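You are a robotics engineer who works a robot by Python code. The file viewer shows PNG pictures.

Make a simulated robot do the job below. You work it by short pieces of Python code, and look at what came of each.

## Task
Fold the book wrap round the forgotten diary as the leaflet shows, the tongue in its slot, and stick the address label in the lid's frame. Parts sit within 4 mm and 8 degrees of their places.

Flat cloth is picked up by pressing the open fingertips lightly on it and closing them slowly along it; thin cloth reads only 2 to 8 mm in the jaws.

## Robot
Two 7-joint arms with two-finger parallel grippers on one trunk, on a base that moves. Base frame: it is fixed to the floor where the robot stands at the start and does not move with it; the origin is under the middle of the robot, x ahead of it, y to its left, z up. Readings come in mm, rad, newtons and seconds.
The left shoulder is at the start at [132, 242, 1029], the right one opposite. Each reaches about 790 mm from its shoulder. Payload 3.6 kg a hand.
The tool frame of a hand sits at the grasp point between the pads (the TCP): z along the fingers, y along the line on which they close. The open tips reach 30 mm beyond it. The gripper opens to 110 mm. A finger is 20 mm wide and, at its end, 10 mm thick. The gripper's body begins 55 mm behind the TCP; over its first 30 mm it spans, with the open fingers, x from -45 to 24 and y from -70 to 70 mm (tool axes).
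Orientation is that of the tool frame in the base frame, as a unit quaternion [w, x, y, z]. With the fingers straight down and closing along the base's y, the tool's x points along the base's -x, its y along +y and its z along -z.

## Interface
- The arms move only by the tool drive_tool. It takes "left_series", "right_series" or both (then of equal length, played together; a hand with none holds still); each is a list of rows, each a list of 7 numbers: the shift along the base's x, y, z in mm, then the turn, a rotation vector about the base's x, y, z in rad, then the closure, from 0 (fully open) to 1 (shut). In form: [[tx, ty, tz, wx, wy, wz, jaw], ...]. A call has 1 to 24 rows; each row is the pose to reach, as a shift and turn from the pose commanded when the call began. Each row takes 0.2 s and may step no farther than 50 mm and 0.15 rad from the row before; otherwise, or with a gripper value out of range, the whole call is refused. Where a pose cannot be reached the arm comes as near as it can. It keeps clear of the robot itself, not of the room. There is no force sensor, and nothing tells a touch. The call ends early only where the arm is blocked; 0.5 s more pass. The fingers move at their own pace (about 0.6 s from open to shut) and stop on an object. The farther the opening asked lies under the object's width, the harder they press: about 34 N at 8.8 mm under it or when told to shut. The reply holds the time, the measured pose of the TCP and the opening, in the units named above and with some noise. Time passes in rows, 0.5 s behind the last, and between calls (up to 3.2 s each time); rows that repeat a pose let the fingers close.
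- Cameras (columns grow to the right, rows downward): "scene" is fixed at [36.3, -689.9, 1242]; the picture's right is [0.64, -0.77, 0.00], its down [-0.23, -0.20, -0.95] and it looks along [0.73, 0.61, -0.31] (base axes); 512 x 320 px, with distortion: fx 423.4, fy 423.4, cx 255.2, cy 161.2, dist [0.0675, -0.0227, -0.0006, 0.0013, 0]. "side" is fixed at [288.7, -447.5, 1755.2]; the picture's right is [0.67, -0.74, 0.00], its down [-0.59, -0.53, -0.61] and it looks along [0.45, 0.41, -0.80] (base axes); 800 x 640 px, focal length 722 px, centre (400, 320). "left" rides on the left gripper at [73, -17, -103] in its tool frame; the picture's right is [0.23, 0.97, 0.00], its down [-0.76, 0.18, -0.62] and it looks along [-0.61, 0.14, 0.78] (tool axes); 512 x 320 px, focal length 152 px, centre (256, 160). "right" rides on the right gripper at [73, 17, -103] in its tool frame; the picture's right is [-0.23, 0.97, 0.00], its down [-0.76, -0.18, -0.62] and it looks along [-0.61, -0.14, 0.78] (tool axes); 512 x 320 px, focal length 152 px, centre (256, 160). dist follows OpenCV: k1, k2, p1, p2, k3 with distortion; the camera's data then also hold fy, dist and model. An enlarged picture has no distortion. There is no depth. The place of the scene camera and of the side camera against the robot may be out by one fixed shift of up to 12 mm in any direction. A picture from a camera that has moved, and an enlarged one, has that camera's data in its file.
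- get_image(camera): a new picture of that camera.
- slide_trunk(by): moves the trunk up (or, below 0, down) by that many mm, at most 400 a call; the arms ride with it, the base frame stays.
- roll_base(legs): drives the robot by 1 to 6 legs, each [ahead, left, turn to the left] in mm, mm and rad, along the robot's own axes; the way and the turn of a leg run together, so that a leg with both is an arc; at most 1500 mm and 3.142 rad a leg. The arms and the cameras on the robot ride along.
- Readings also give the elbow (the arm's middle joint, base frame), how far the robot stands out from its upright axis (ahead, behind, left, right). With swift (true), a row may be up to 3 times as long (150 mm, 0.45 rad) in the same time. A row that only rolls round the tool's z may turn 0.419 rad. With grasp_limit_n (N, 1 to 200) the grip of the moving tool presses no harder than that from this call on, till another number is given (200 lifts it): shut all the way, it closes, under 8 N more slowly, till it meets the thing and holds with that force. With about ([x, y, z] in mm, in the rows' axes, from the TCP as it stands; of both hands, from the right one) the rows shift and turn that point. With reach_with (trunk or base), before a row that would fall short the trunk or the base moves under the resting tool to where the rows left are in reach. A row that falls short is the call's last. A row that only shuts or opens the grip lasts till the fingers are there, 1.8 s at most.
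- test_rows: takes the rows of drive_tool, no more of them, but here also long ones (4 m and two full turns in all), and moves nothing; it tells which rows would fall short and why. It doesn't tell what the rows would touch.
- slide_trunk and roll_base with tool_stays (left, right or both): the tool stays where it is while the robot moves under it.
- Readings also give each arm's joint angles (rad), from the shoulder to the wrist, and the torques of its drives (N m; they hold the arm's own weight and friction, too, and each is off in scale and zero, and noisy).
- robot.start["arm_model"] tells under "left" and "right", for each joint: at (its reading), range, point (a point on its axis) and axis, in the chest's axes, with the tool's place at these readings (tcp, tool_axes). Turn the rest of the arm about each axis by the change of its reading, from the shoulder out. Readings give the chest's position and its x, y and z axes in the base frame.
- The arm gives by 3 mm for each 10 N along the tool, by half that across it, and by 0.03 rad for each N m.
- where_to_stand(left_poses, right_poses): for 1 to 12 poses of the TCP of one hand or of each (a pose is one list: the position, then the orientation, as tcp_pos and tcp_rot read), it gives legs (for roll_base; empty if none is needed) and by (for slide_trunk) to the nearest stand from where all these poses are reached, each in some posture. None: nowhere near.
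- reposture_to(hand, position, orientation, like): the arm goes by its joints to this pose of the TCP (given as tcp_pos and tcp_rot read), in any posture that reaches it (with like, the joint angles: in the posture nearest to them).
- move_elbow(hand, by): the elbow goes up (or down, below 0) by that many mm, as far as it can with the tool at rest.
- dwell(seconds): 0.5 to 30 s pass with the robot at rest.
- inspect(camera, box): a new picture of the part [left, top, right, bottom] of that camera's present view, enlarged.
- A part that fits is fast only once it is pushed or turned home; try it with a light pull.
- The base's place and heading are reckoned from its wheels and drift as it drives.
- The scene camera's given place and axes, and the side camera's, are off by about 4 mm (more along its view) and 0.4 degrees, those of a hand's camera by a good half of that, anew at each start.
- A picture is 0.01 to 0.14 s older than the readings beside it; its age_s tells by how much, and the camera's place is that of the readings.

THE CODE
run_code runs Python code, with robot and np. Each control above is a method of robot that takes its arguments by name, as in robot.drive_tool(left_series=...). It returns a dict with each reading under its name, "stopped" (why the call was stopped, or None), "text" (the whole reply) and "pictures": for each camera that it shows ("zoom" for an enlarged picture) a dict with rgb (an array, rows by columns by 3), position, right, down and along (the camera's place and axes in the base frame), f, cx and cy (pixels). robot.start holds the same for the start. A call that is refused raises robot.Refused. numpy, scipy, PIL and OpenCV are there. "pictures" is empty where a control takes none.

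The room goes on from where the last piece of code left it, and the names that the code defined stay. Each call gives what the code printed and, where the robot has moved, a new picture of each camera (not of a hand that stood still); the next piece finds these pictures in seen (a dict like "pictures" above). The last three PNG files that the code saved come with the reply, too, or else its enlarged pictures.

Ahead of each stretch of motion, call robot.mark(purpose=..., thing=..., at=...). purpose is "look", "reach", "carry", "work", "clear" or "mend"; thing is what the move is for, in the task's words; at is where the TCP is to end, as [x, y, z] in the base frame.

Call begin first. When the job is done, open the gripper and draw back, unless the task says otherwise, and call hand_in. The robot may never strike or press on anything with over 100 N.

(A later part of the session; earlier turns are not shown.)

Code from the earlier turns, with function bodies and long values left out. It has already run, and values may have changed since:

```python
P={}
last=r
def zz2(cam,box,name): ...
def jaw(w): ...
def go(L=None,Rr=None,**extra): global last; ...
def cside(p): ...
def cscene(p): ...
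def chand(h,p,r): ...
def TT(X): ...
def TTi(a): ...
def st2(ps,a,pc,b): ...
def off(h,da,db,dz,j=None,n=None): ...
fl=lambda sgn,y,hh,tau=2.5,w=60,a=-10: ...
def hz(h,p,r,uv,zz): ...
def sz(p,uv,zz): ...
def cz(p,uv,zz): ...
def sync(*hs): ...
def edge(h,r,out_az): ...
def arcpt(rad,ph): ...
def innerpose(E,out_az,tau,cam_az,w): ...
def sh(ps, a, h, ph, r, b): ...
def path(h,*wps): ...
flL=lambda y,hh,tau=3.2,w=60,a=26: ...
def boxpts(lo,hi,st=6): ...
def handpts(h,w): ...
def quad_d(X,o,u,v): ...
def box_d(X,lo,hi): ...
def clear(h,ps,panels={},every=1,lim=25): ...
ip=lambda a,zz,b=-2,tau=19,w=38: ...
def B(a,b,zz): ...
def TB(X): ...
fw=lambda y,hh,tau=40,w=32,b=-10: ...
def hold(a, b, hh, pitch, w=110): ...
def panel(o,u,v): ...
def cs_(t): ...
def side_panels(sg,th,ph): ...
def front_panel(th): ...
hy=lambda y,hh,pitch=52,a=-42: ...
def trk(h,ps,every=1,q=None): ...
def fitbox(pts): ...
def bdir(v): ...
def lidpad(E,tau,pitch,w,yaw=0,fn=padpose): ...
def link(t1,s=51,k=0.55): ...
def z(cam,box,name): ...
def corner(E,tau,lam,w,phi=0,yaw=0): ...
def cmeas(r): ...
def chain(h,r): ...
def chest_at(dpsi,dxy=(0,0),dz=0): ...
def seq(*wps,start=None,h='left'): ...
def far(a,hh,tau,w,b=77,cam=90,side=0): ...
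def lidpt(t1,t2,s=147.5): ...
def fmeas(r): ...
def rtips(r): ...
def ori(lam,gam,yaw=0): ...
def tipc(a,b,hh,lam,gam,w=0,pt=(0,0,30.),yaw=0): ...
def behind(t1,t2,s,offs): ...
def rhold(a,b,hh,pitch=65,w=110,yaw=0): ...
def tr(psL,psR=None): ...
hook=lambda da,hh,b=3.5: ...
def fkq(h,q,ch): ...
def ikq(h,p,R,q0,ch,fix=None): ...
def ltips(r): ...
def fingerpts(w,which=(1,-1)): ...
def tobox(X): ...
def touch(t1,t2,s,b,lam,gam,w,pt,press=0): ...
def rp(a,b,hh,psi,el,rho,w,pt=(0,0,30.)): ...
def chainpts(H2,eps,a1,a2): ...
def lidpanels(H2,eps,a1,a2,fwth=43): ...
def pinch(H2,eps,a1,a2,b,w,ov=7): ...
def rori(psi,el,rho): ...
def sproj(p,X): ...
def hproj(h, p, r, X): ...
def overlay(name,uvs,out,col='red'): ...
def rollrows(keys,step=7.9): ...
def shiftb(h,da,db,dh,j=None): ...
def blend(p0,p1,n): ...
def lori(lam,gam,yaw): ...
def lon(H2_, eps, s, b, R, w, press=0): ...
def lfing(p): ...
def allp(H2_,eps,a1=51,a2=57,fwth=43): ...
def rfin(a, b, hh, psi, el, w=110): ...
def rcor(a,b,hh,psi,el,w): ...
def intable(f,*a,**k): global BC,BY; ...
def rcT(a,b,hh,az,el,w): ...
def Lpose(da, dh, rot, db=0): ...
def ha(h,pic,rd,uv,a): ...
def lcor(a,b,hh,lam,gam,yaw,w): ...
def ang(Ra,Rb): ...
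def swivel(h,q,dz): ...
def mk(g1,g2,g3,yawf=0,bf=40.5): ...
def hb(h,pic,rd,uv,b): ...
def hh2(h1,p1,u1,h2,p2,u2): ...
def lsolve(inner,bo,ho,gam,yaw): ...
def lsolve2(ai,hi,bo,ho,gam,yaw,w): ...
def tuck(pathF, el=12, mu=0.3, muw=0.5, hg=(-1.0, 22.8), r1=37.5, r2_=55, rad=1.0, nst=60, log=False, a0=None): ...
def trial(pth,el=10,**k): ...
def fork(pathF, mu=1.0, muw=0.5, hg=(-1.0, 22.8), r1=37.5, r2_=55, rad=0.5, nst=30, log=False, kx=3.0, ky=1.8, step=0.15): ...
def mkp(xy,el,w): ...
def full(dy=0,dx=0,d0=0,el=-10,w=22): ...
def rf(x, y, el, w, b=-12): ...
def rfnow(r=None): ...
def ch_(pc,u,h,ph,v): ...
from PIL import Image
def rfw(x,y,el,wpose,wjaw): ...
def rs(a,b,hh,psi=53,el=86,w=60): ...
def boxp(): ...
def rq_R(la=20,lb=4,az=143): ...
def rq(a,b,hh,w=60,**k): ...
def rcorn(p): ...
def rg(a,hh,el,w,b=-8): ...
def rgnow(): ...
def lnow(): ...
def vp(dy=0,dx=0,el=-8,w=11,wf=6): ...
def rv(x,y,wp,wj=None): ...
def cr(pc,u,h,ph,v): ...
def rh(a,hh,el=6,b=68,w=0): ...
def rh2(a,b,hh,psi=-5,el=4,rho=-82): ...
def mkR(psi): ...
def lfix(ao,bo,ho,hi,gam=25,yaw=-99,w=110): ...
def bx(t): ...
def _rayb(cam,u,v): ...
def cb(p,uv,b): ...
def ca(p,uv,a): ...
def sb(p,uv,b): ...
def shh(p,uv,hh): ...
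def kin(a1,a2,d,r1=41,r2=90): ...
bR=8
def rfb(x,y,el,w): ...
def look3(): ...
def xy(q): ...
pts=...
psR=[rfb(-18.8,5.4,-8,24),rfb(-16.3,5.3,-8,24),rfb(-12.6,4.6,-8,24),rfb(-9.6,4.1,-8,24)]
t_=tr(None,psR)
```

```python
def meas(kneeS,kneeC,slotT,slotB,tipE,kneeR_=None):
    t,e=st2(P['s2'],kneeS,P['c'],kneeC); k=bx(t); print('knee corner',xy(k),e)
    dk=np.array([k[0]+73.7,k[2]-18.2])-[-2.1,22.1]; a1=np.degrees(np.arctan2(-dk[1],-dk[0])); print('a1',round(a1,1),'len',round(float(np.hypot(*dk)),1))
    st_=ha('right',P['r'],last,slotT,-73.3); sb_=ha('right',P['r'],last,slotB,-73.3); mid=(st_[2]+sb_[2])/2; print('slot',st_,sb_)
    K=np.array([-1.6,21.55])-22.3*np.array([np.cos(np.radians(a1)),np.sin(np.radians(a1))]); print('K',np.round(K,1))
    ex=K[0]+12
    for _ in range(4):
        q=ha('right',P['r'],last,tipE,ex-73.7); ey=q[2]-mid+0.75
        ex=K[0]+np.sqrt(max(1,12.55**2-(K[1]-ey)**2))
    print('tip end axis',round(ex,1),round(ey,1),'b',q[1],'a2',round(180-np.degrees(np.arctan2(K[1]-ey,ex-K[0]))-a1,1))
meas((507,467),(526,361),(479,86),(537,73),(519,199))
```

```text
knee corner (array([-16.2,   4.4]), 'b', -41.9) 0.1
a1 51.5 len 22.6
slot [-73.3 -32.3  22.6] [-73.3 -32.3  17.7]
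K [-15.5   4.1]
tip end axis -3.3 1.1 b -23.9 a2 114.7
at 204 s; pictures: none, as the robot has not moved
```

```python
psR=[rfb(-8.0,3.1,-8,24),rfb(-6.6,2.6,-8,24)]
robot.mark(purpose='work',thing='tongue (tip into the slot)',at=[float(v) for v in psR[-1][0]])
go(None,psR); look3()
```

```text
left tcp [ -6.65 -10.49 858.2 ] dev [-0.14 -0.13  5.53] rot dev 1.3 w 104.0 [ 0.76 -0.1   0.17  1.12  2.52  2.44  0.88] elb [-252.42  103.42 1002.5 ]
right tcp [-141.61  -75.56  827.2 ] dev [-0.22  2.92 -0.96] rot dev 0.3 w 24.2 [ 0.86  0.05 -2.14  1.25 -0.53 -1.75  1.22] elb [-353.46 -333.82  991.4 ]
[[-6.2 10.9  1.4]
 [-9.5 11.  25.4]]
[[-24.9, 54.9, 39.0], [73.7, 30.9, 16.2], [71.3, 13.0, 24.8], [83.2, 28.6, 14.0]]
at 205 s; pictures: scene, right, side, a.png, b.png, c.png
```

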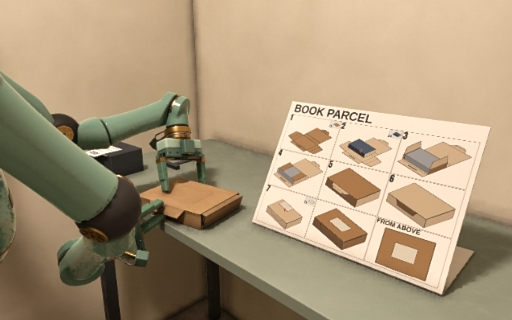

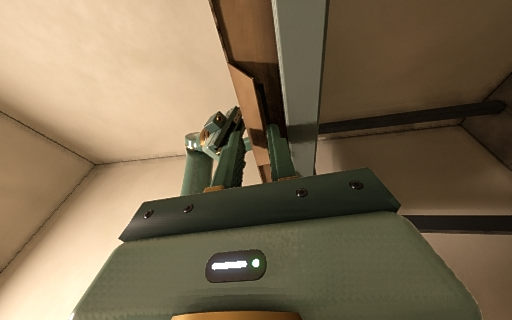

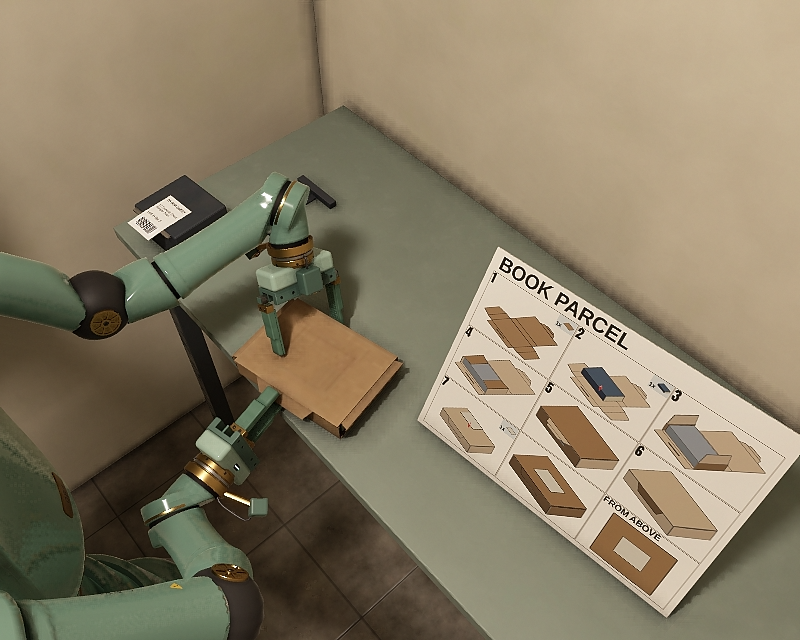

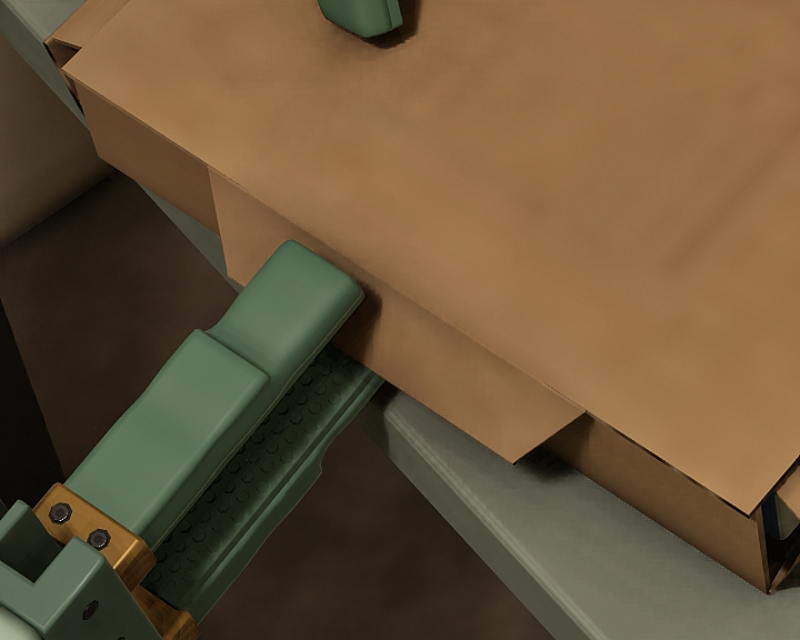

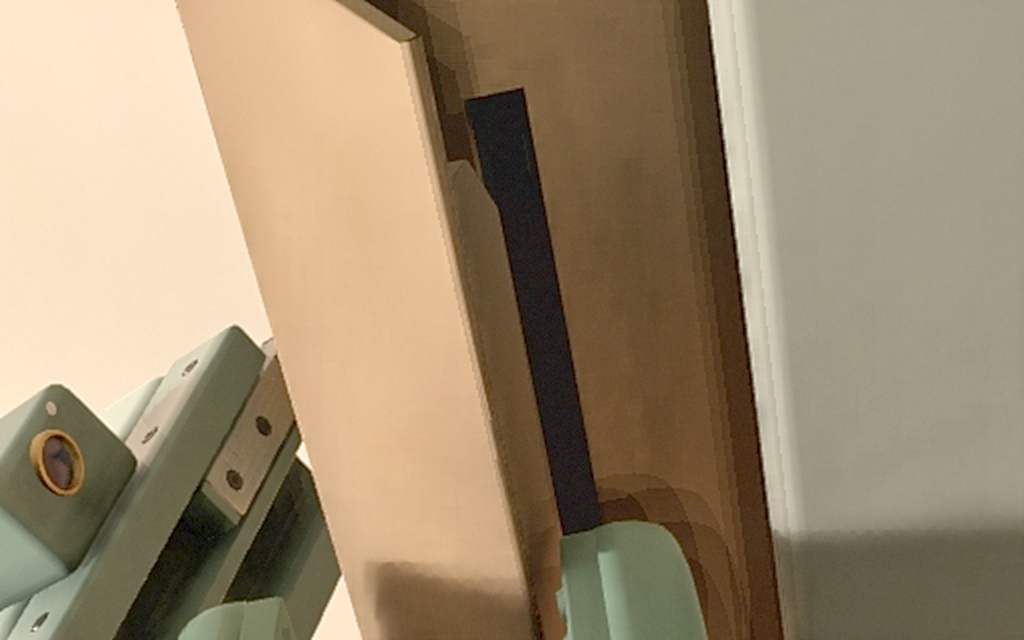

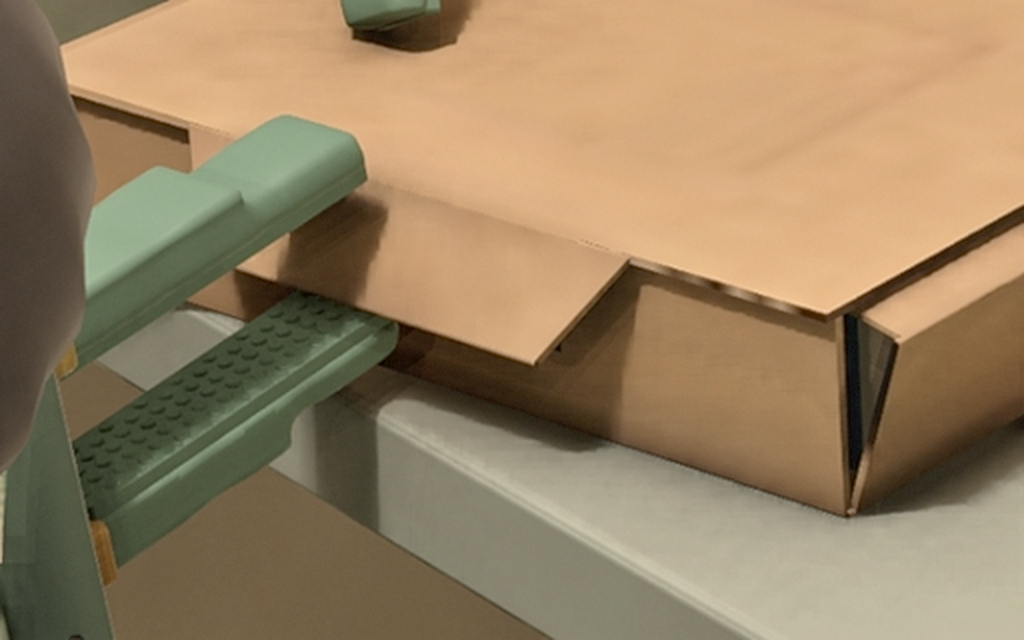

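```python
meas((514,464),(535,364),(465,100),(524,89),(499,210))
```

```text
knee corner (array([-14.2,   3.1]), 'b', -42.1) 0.1
a1 57.5 len 22.5
slot [-73.3 -34.1  20.5] [-73.3 -34.   15.7]
K [-13.6   2.7]
tip end axis -1.1 1.9 b -25.6 a2 118.9
at 205 s; pictures: none, as the robot has not moved
```

```python
psR=[rfb(-6.5,1.3,-8,24)]
go(None,psR); look3()
```

```text
left tcp [ -6.65 -10.49 858.2 ] dev [-0.14 -0.13  5.53] rot dev 1.3 w 104.0 [ 0.76 -0.1   0.17  1.12  2.52  2.44  0.88] elb [-252.42  103.42 1002.5 ]
right tcp [-140.6   -75.57  827.  ] dev [0.69 2.9  0.14] rot dev 0.4 w 24.1 [ 0.85  0.05 -2.14  1.25 -0.53 -1.75  1.22] elb [-354.33 -333.21  993.  ]
[[-5.2 10.7  1.3]
 [-8.5 10.8 25.2]]
[[-24.9, 54.9, 39.0], [73.7, 30.9, 16.2], [71.3, 13.0, 24.8], [83.2, 28.6, 14.0]]
at 205 s; pictures: scene, side, a.png, b.png, c.png
```

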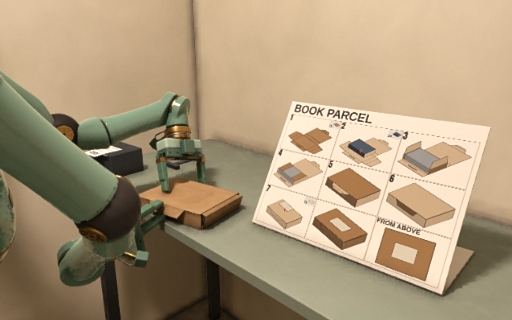

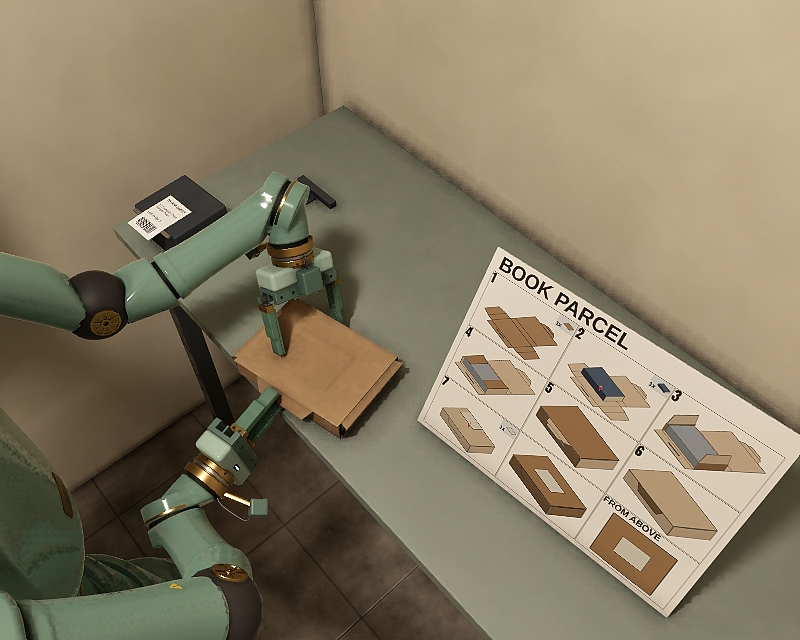

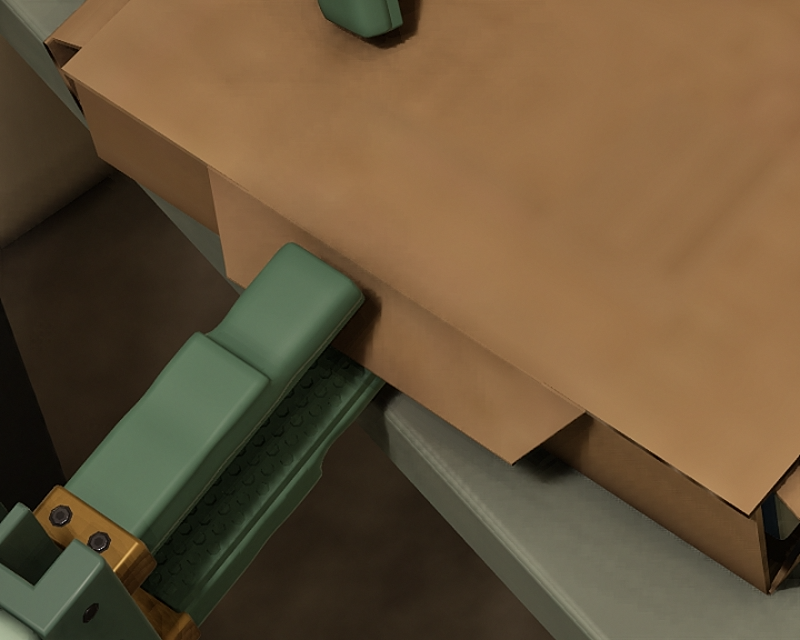

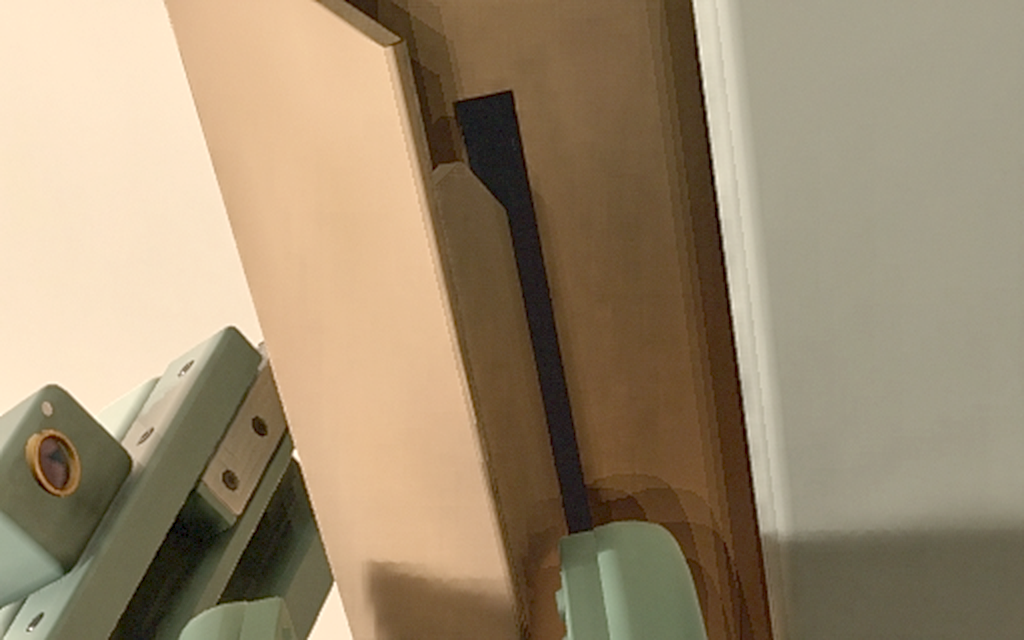

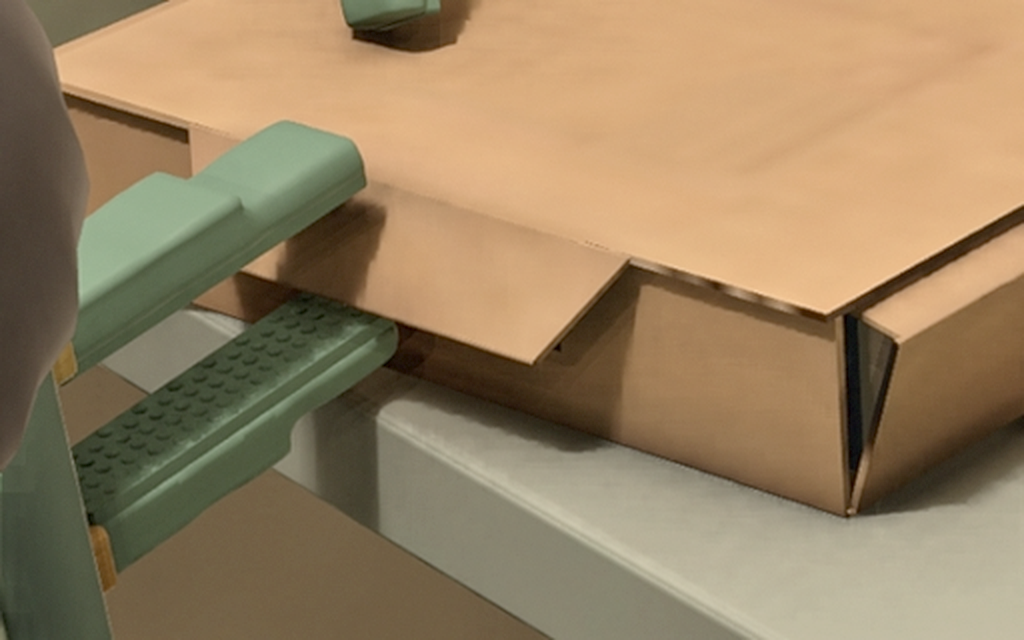

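```python
meas((513,464),(534,363),(454,101),(513,90),(507,210))
```

```text
knee corner (array([-14.4,   3.3]), 'b', -42.0) 0.1
a1 56.8 len 22.5
slot [-73.3 -33.2  20.9] [-73.3 -33.1  16.1]
K [-13.8   2.9]
tip end axis -1.5 0.4 b -24.7 a2 111.5
at 205 s; pictures: none, as the robot has not moved
```

```python
psR=[rfb(-4.7,0.8,-8,24),rfb(-2.5,0.35,-8,24),rfb(0.0,0.0,-8,24)]
go(None,psR); look3()
```

```text
left tcp [ -6.64 -10.59 858.2 ] dev [-0.13 -0.23  5.53] rot dev 1.4 w 104.0 [ 0.76 -0.1   0.17  1.12  2.52  2.44  0.88] elb [-250.17  108.06 1002.3 ]
right tcp [-136.17  -75.63  825.3 ] dev [-1.23  1.43 -0.26] rot dev 0.4 w 23.7 [ 0.85  0.04 -2.14  1.22 -0.53 -1.73  1.23] elb [-352.69 -328.42  996.2 ]
[[-0.9  9.6 -0.2]
 [-4.2  9.8 23.3]]
[[-24.9, 54.9, 39.2], [73.6, 30.9, 16.1], [71.2, 12.9, 24.6], [83.0, 28.5, 13.8]]
at 206 s; pictures: scene, right, side, a.png, b.png, c.png
```

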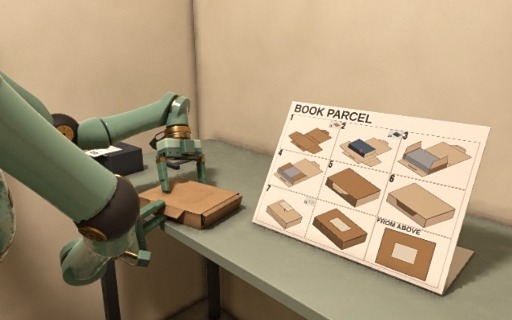

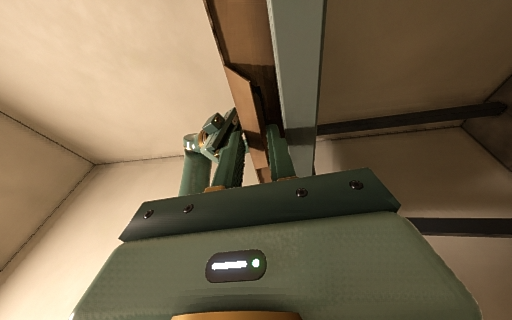

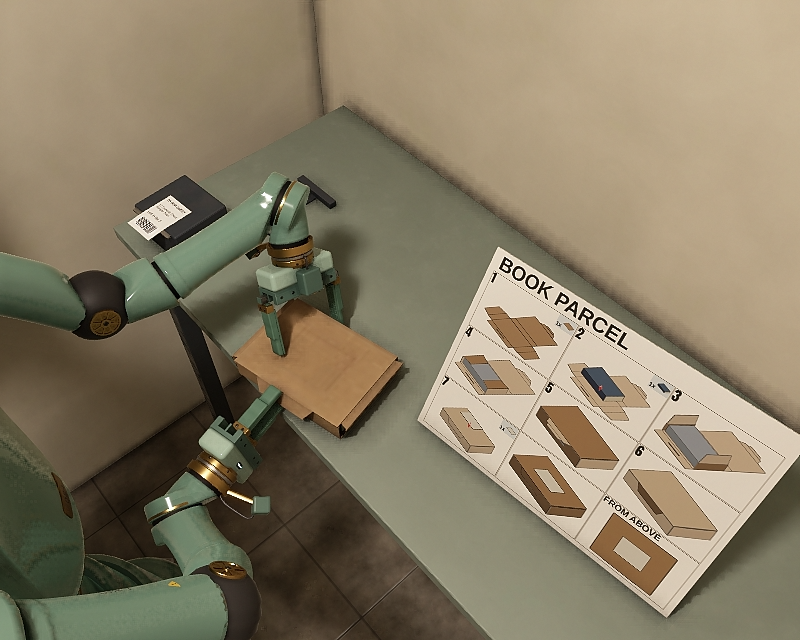

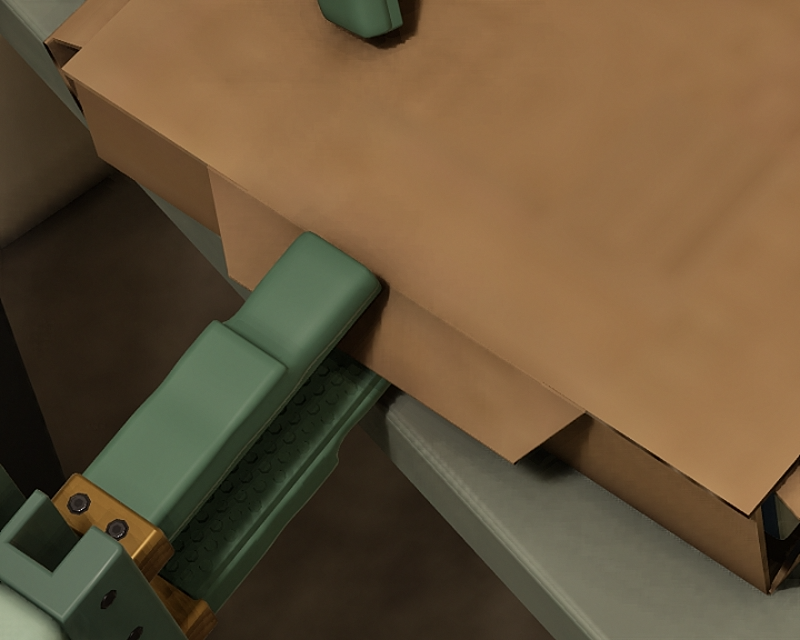

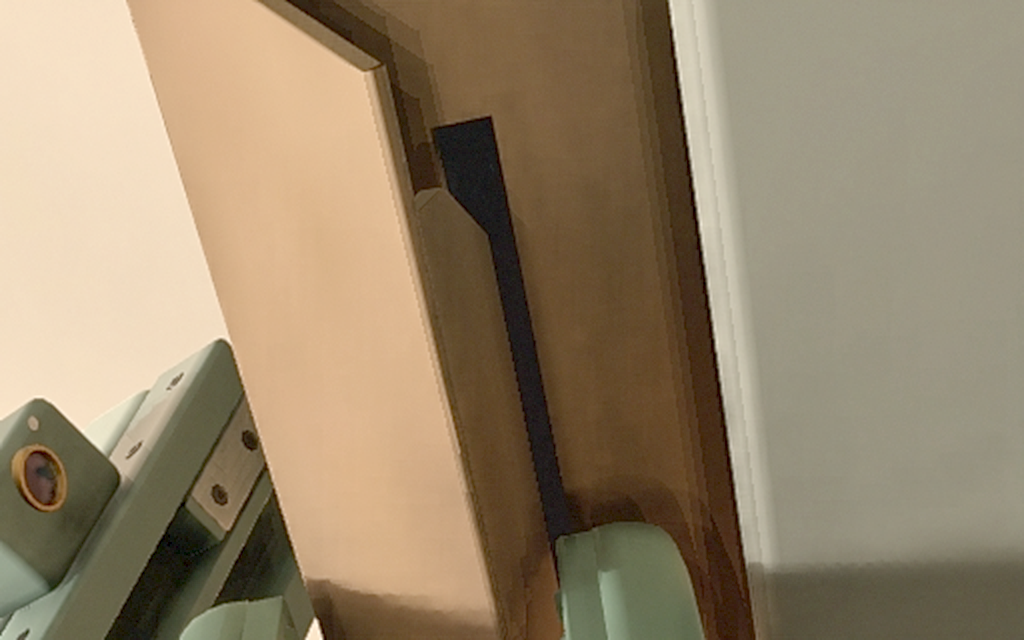

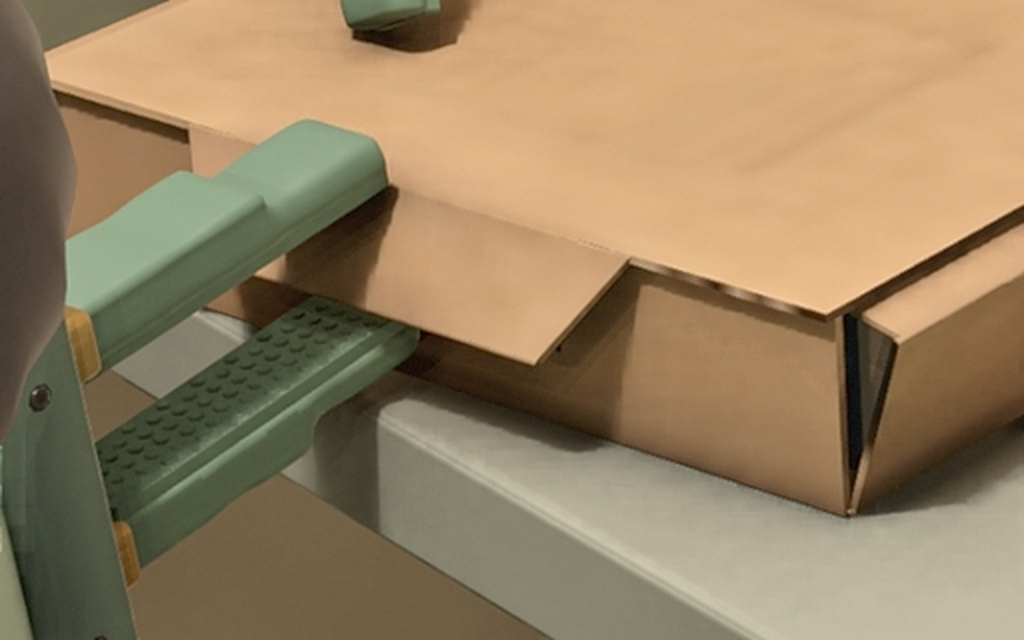

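```python
meas((515,463),(536,364),(432,128),(492,116),(490,236))
t,e=st2(P['s2'],(381,291),P['c'],(388,183)); print('upper edge',xy(bx(t)),e)
q=ha('right',P['r'],last,(556,540),-75.5); print('pad',q)
```

```text
knee corner (array([-13.8,   2.9]), 'b', -42.0) 0.1
a1 58.6 len 22.5
slot [-73.3 -33.   22. ] [-73.3 -33.   17.1]
K [-13.2   2.5]
tip end axis -0.9 0.1 b -24.5 a2 110.3
upper edge (array([-5.8, 24.5]), 'b', 0.0) 0.1
pad [-75.5   2.6  18.2]
at 206 s; pictures: none, as the robot has not moved
```

```python
def rfw2(x,y,el,wp,wj):
    p_=rf(x,y,el,wp,bR); return (p_[0],p_[1],jaw(wj))
psR=[rfw2(0,0,-8,24,19.6),rfb(0.4,-0.5,-8,19.6)]
go(None,psR); look3()
```

```text
left tcp [ -6.55 -10.48 858.3 ] dev [-0.04 -0.12  5.63] rot dev 1.4 w 103.9 [ 0.76 -0.1   0.17  1.12  2.52  2.44  0.88] elb [-250.57  105.01 1002.5 ]
right tcp [-136.08  -75.52  824.9 ] dev [-1.83  1.39  2.02] rot dev 0.4 w 17.9 [ 0.85  0.04 -2.13  1.21 -0.54 -1.73  1.23] elb [-353.37 -328.69  989.7 ]
[[-1.2  9.8  2.4]
 [-3.7  9.9 20.2]]
[[-24.8, 55.0, 39.4], [73.6, 31.0, 16.1], [71.2, 13.1, 24.6], [83.0, 28.7, 13.9]]
at 207 s; pictures: scene, right, side, a.png, b.png, c.png
```

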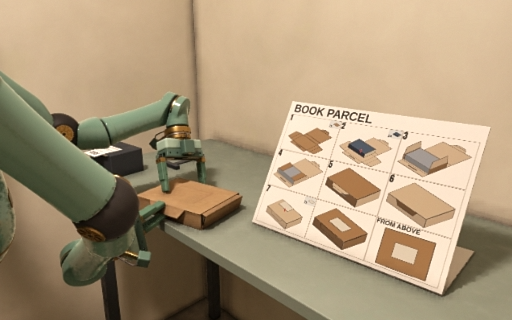

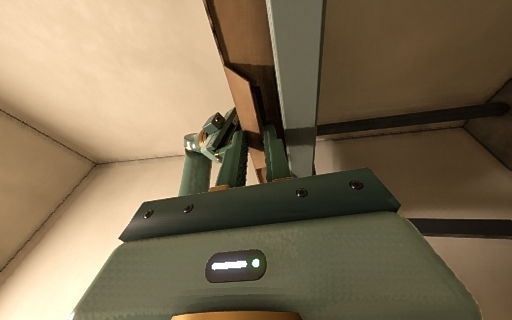

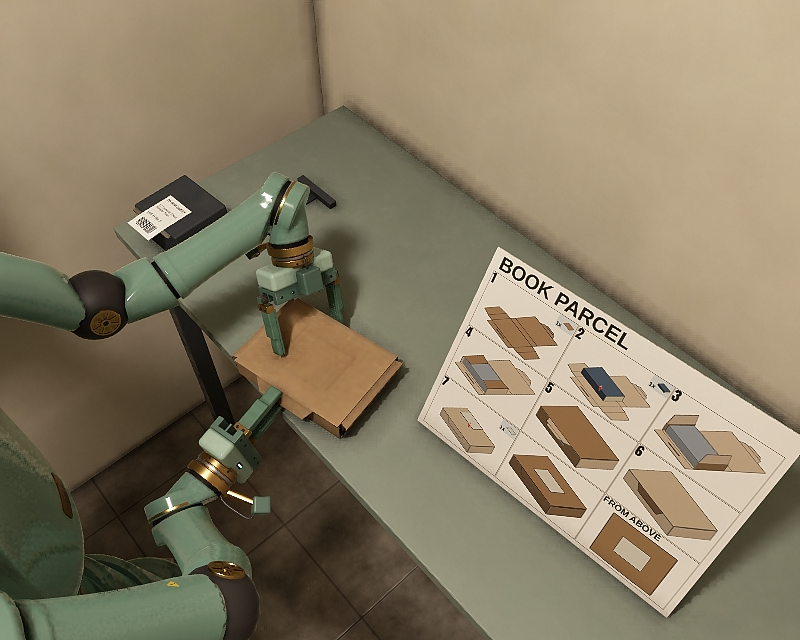

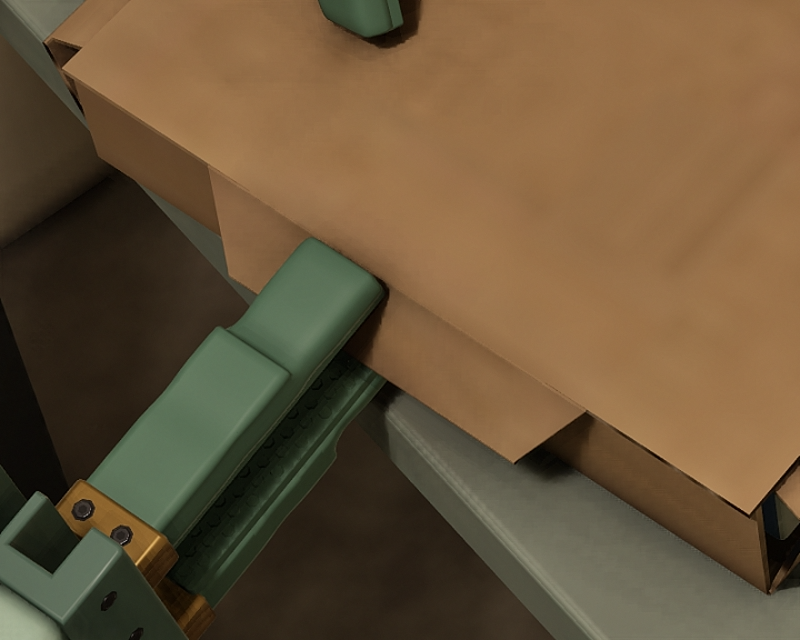

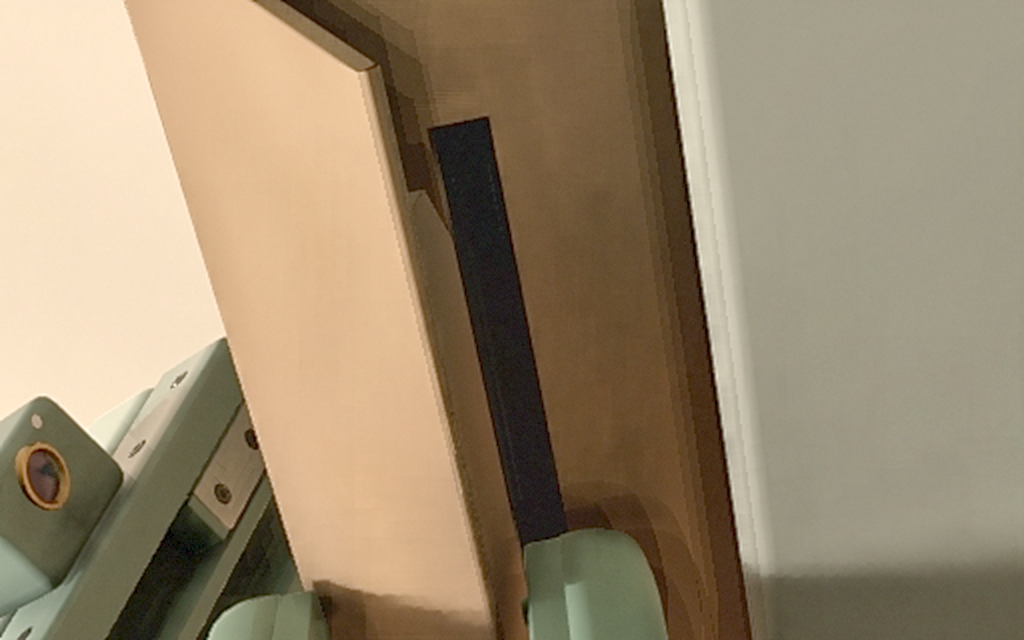

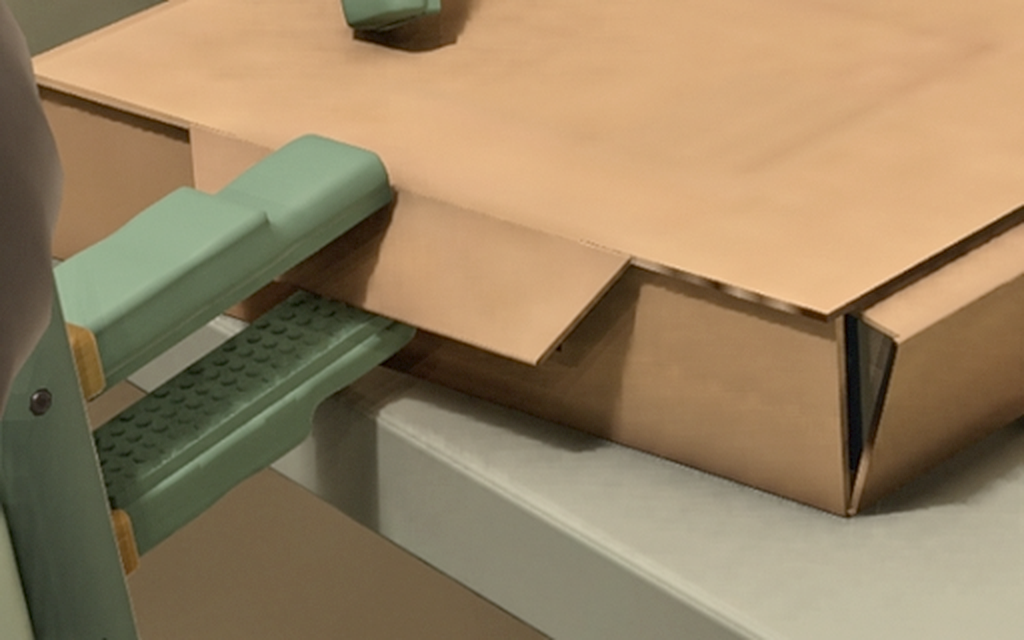

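```python
print([l for l in last['text'].split('\n') if 'right_joint' in l])
meas((515,463),(536,364),(428,129),(488,117),(453,238))
t,e=st2(P['s2'],(386,293),P['c'],(393,199)); print('upper edge',xy(bx(t)),e)
print('pad',ha('right',P['r'],last,(524,545),-75.5),'upper',ha('right',P['r'],last,(321,595),-78.3))
P['r2']=zz2('right',[228,116,292,156],'b.png'); Image.open('b.png').point(lambda v:min(255,int(255*(v/255)**0.55*1.15))).save('b.png')
P['c2']=zz2('scene',[150,195,182,215],'c.png'); Image.open('c.png').point(lambda v:min(255,int(255*(v/255)**0.7*1.1))).save('c.png')
```

```text
['right_joint angles: [0.85, 0.035, -2.135, 1.208, -0.536, -1.733, 1.232]', 'right_joint torques: [9.72, -4.25, 5.43, -0.57, 0.12, 0.58, 0.12]']
knee corner (array([-13.8,   2.9]), 'b', -42.0) 0.1
a1 58.6 len 22.5
slot [-73.3 -33.6  20.8] [-73.3 -33.6  16. ]
K [-13.2   2.5]
tip end axis -0.7 2.8 b -25.5 a2 122.5
upper edge (array([-4. , 20.5]), 'b', 0.8) 0.1
pad [-75.5   1.7  19.7] upper [-78.3   2.6  38.7]
at 207 s; pictures: b.png, c.png
```

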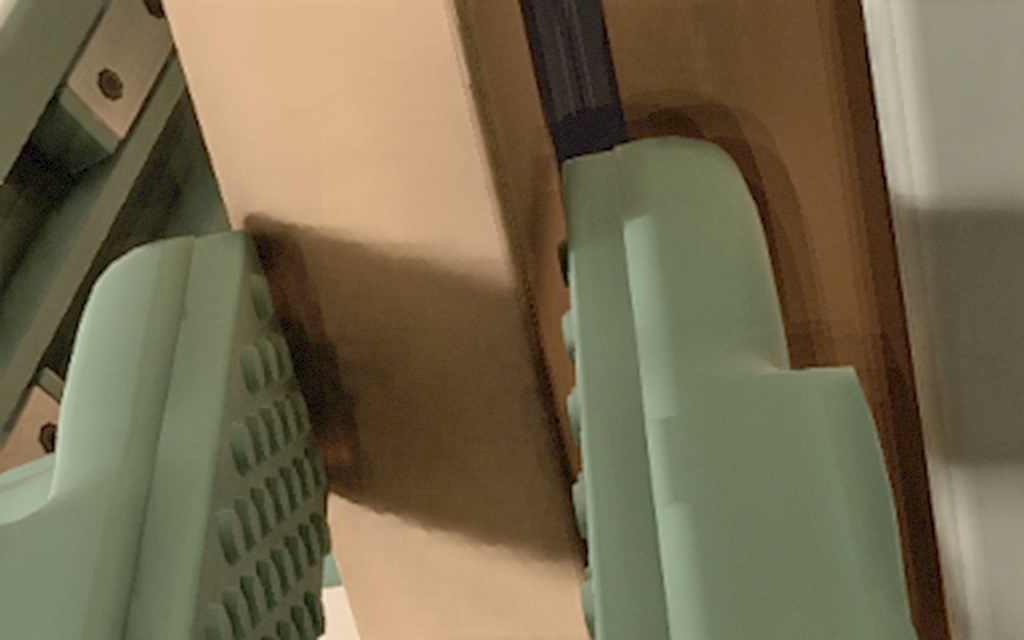

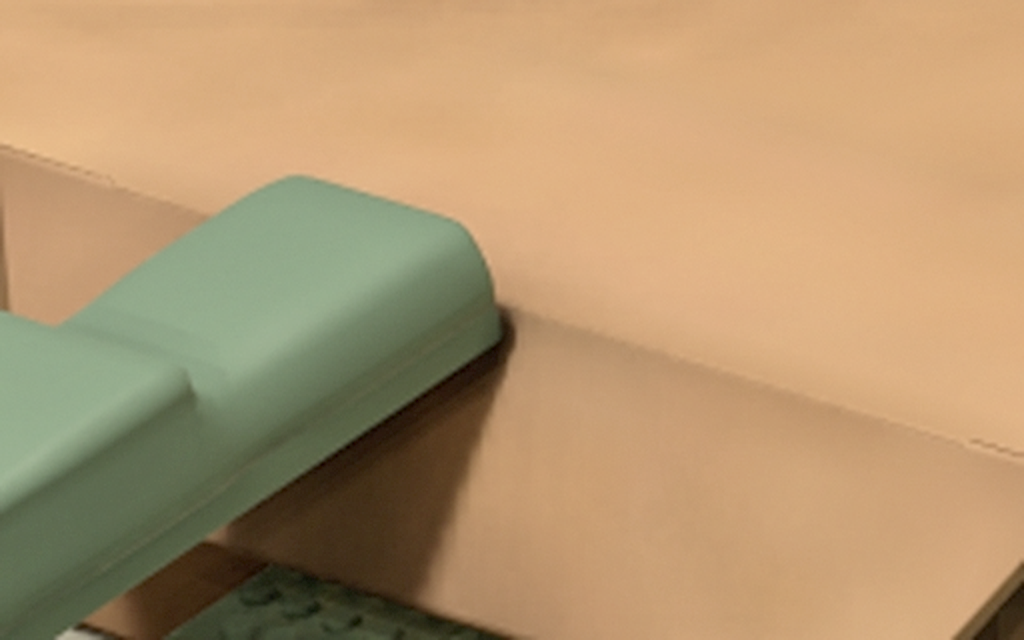

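```python
psR=[rfb(-2.0,-0.7,-8,19.6),rfb(-2.3,-1.8,-8,19.6)]
robot.mark(purpose='work',thing='tongue (upper finger lower on the flap)',at=[float(v) for v in psR[-1][0]])
go(None,psR); look3()
print([l for l in last['text'].split('\n') if 'right_joint torq' in l])
```

```text
left tcp [ -6.45 -10.47 858.3 ] dev [ 0.06 -0.11  5.63] rot dev 1.4 w 103.9 [ 0.76 -0.1   0.17  1.12  2.52  2.44  0.88] elb [-250.57  105.01 1002.5 ]
right tcp [-136.59  -75.47  821.8 ] dev [0.3  2.02 0.22] rot dev 0.7 w 18.4 [ 0.85  0.04 -2.14  1.2  -0.55 -1.73  1.25] elb [-356.53 -329.2   992.6 ]
[[-1.6 10.1 -0.7]
 [-4.3 10.2 17.5]]
[[-24.7, 55.0, 39.3], [73.7, 30.9, 16.2], [71.4, 13.0, 24.7], [83.2, 28.6, 13.9]]
['right_joint torques: [8.16, -3.48, 4.34, -0.04, 0.03, 0.1, 0.15]']
at 209 s; pictures: scene, side, a.png, b.png, c.png
```

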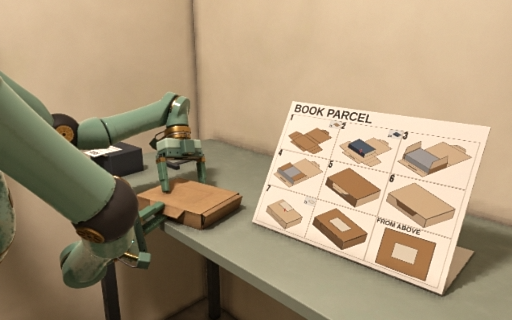

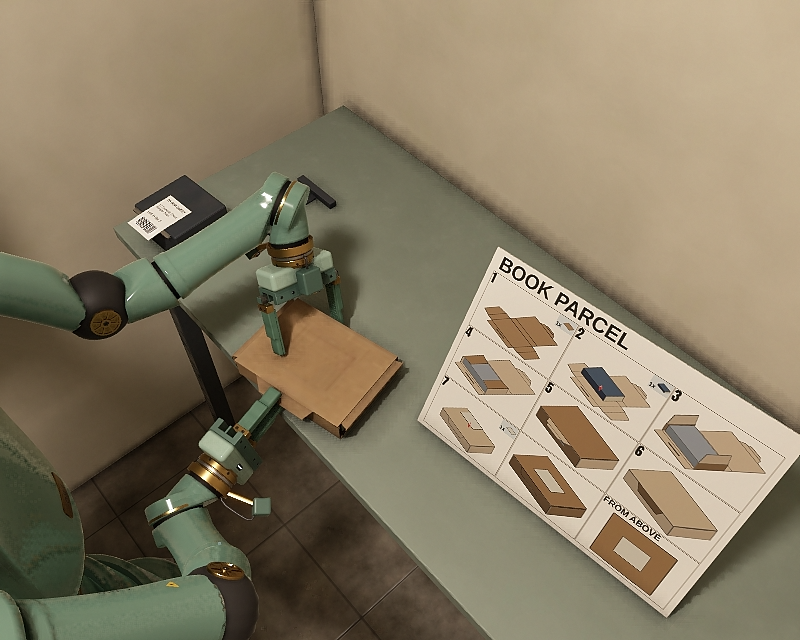

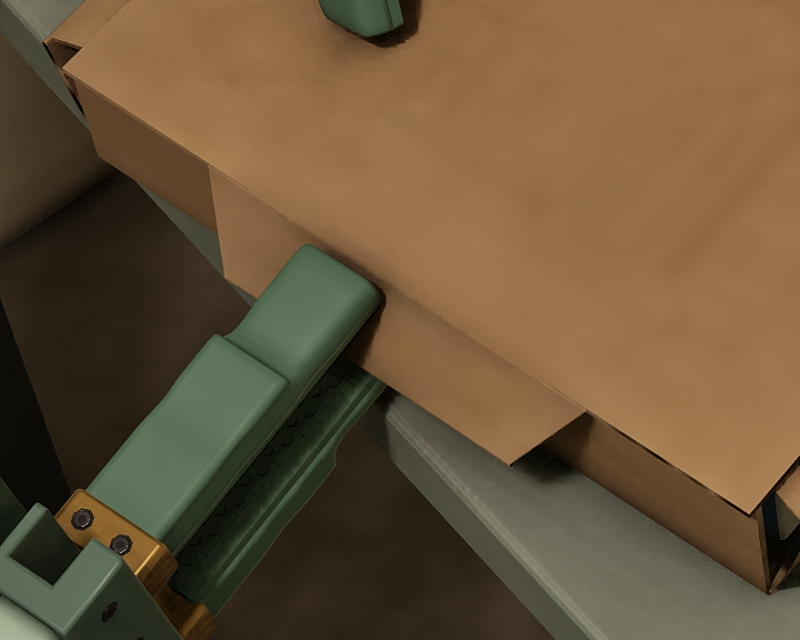

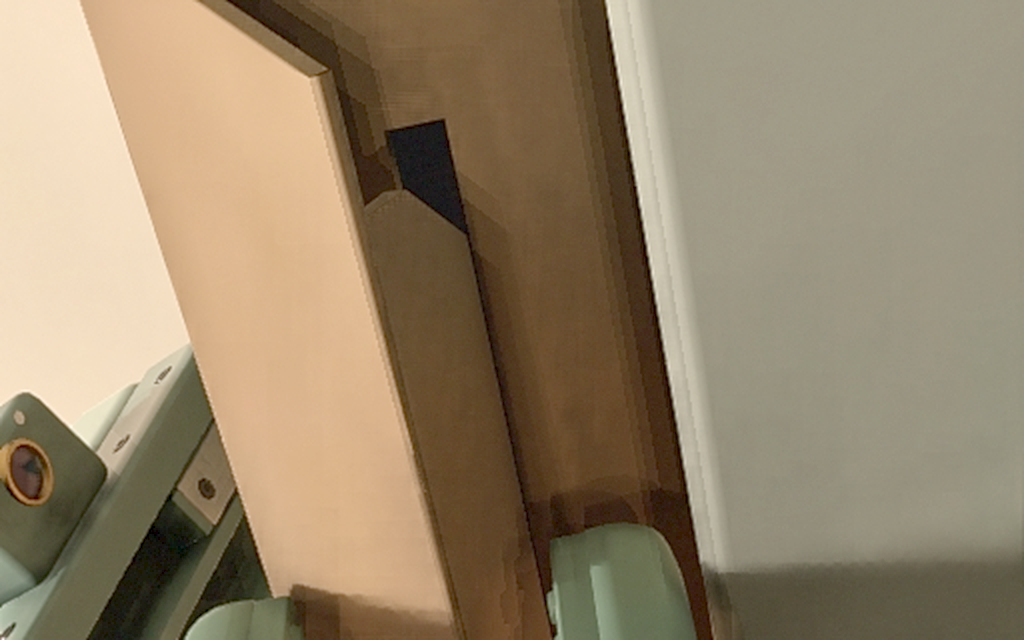

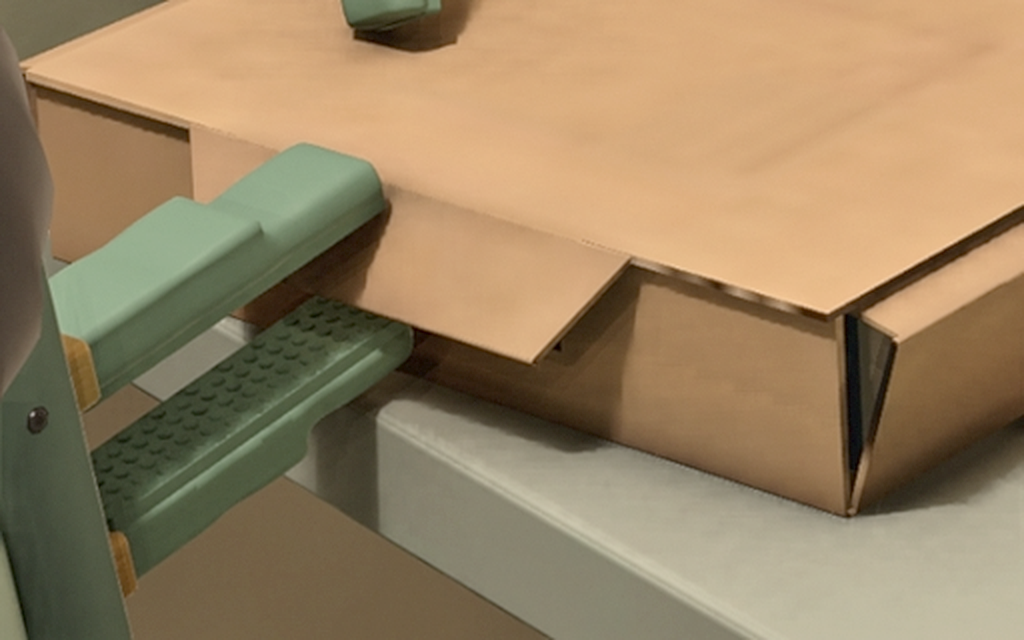

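```python
meas((511,465),(532,363),(386,130),(444,119),(469,238))
t,e=st2(P['s2'],(381,301),P['c'],(386,206)); print('upper edge',xy(bx(t)),e)
print('pad',ha('right',P['r'],last,(550,540),-76.5),'upper',ha('right',P['r'],last,(297,600),-79.5))
```

```text
knee corner (array([-14.9,   3.5]), 'b', -41.9) 0.2
a1 55.5 len 22.6
slot [-73.3 -33.   21.3] [-73.3 -32.9  16.6]
K [-14.2   3.2]
tip end axis -2.9 -2.2 b -24.7 a2 99.2
upper edge (array([-6. , 19.9]), 'b', 0.7) 0.1
pad [-76.5   2.3  14.4] upper [-79.5   3.3  38.1]
at 209 s; pictures: none, as the robot has not moved
```

```python
r_=robot.get_image(camera='right'); print(r_['text'][:1500])
print(last['text'][-900:])
```

```text
taken
time: 208.1
left_tcp_pos: [705.1, 106.7, 858.3]
left_tcp_rot: [0.066, 0.708, 0.661, -0.239]
left_grip_width: 103.9
left_joint angles: [0.756, -0.098, 0.171, 1.119, 2.515, 2.438, 0.883]
left_joint torques: [8.49, -1.83, -2.4, 0.88, -0.54, -0.81, -0.46]
left_elbow: [473.5, 245.6, 1002.5]
right_tcp_pos: [569.2, 54.8, 821.8]
right_tcp_rot: [0.567, -0.491, 0.43, -0.502]
right_grip_width: 18.4
right_joint angles: [0.846, 0.035, -2.138, 1.196, -0.552, -1.731, 1.246]
right_joint torques: [8.16, -3.48, 4.34, -0.04, 0.03, 0.1, 0.15]
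right_elbow: [325.4, -176.1, 992.6]
right joints allow a turn about the tool's z of: [1.92, -4.538]
trunk travel left (down, up): [-349.0, 414.0]
robot x, y, heading: [151.3, 124.0, -0.3]
stands out: [617.0, 307.0, 300.0, 309.0]
chest position: [185.7, 109.0, 1234.6]
chest axes: [[0.9488, -0.2973, -0.1068], [0.2991, 0.9542, 0.0002], [0.1019, -0.0321, 0.9943]]
at 209 s; pictures: none, as the robot has not moved
```

```python
look3()
```

```text
[[-1.6 10.1 -0.7]
 [-4.3 10.2 17.5]]
[[-24.7, 55.0, 39.3], [73.7, 30.9, 16.2], [71.4, 13.0, 24.7], [83.2, 28.6, 13.9]]
at 209 s; pictures: a.png, b.png, c.png
```

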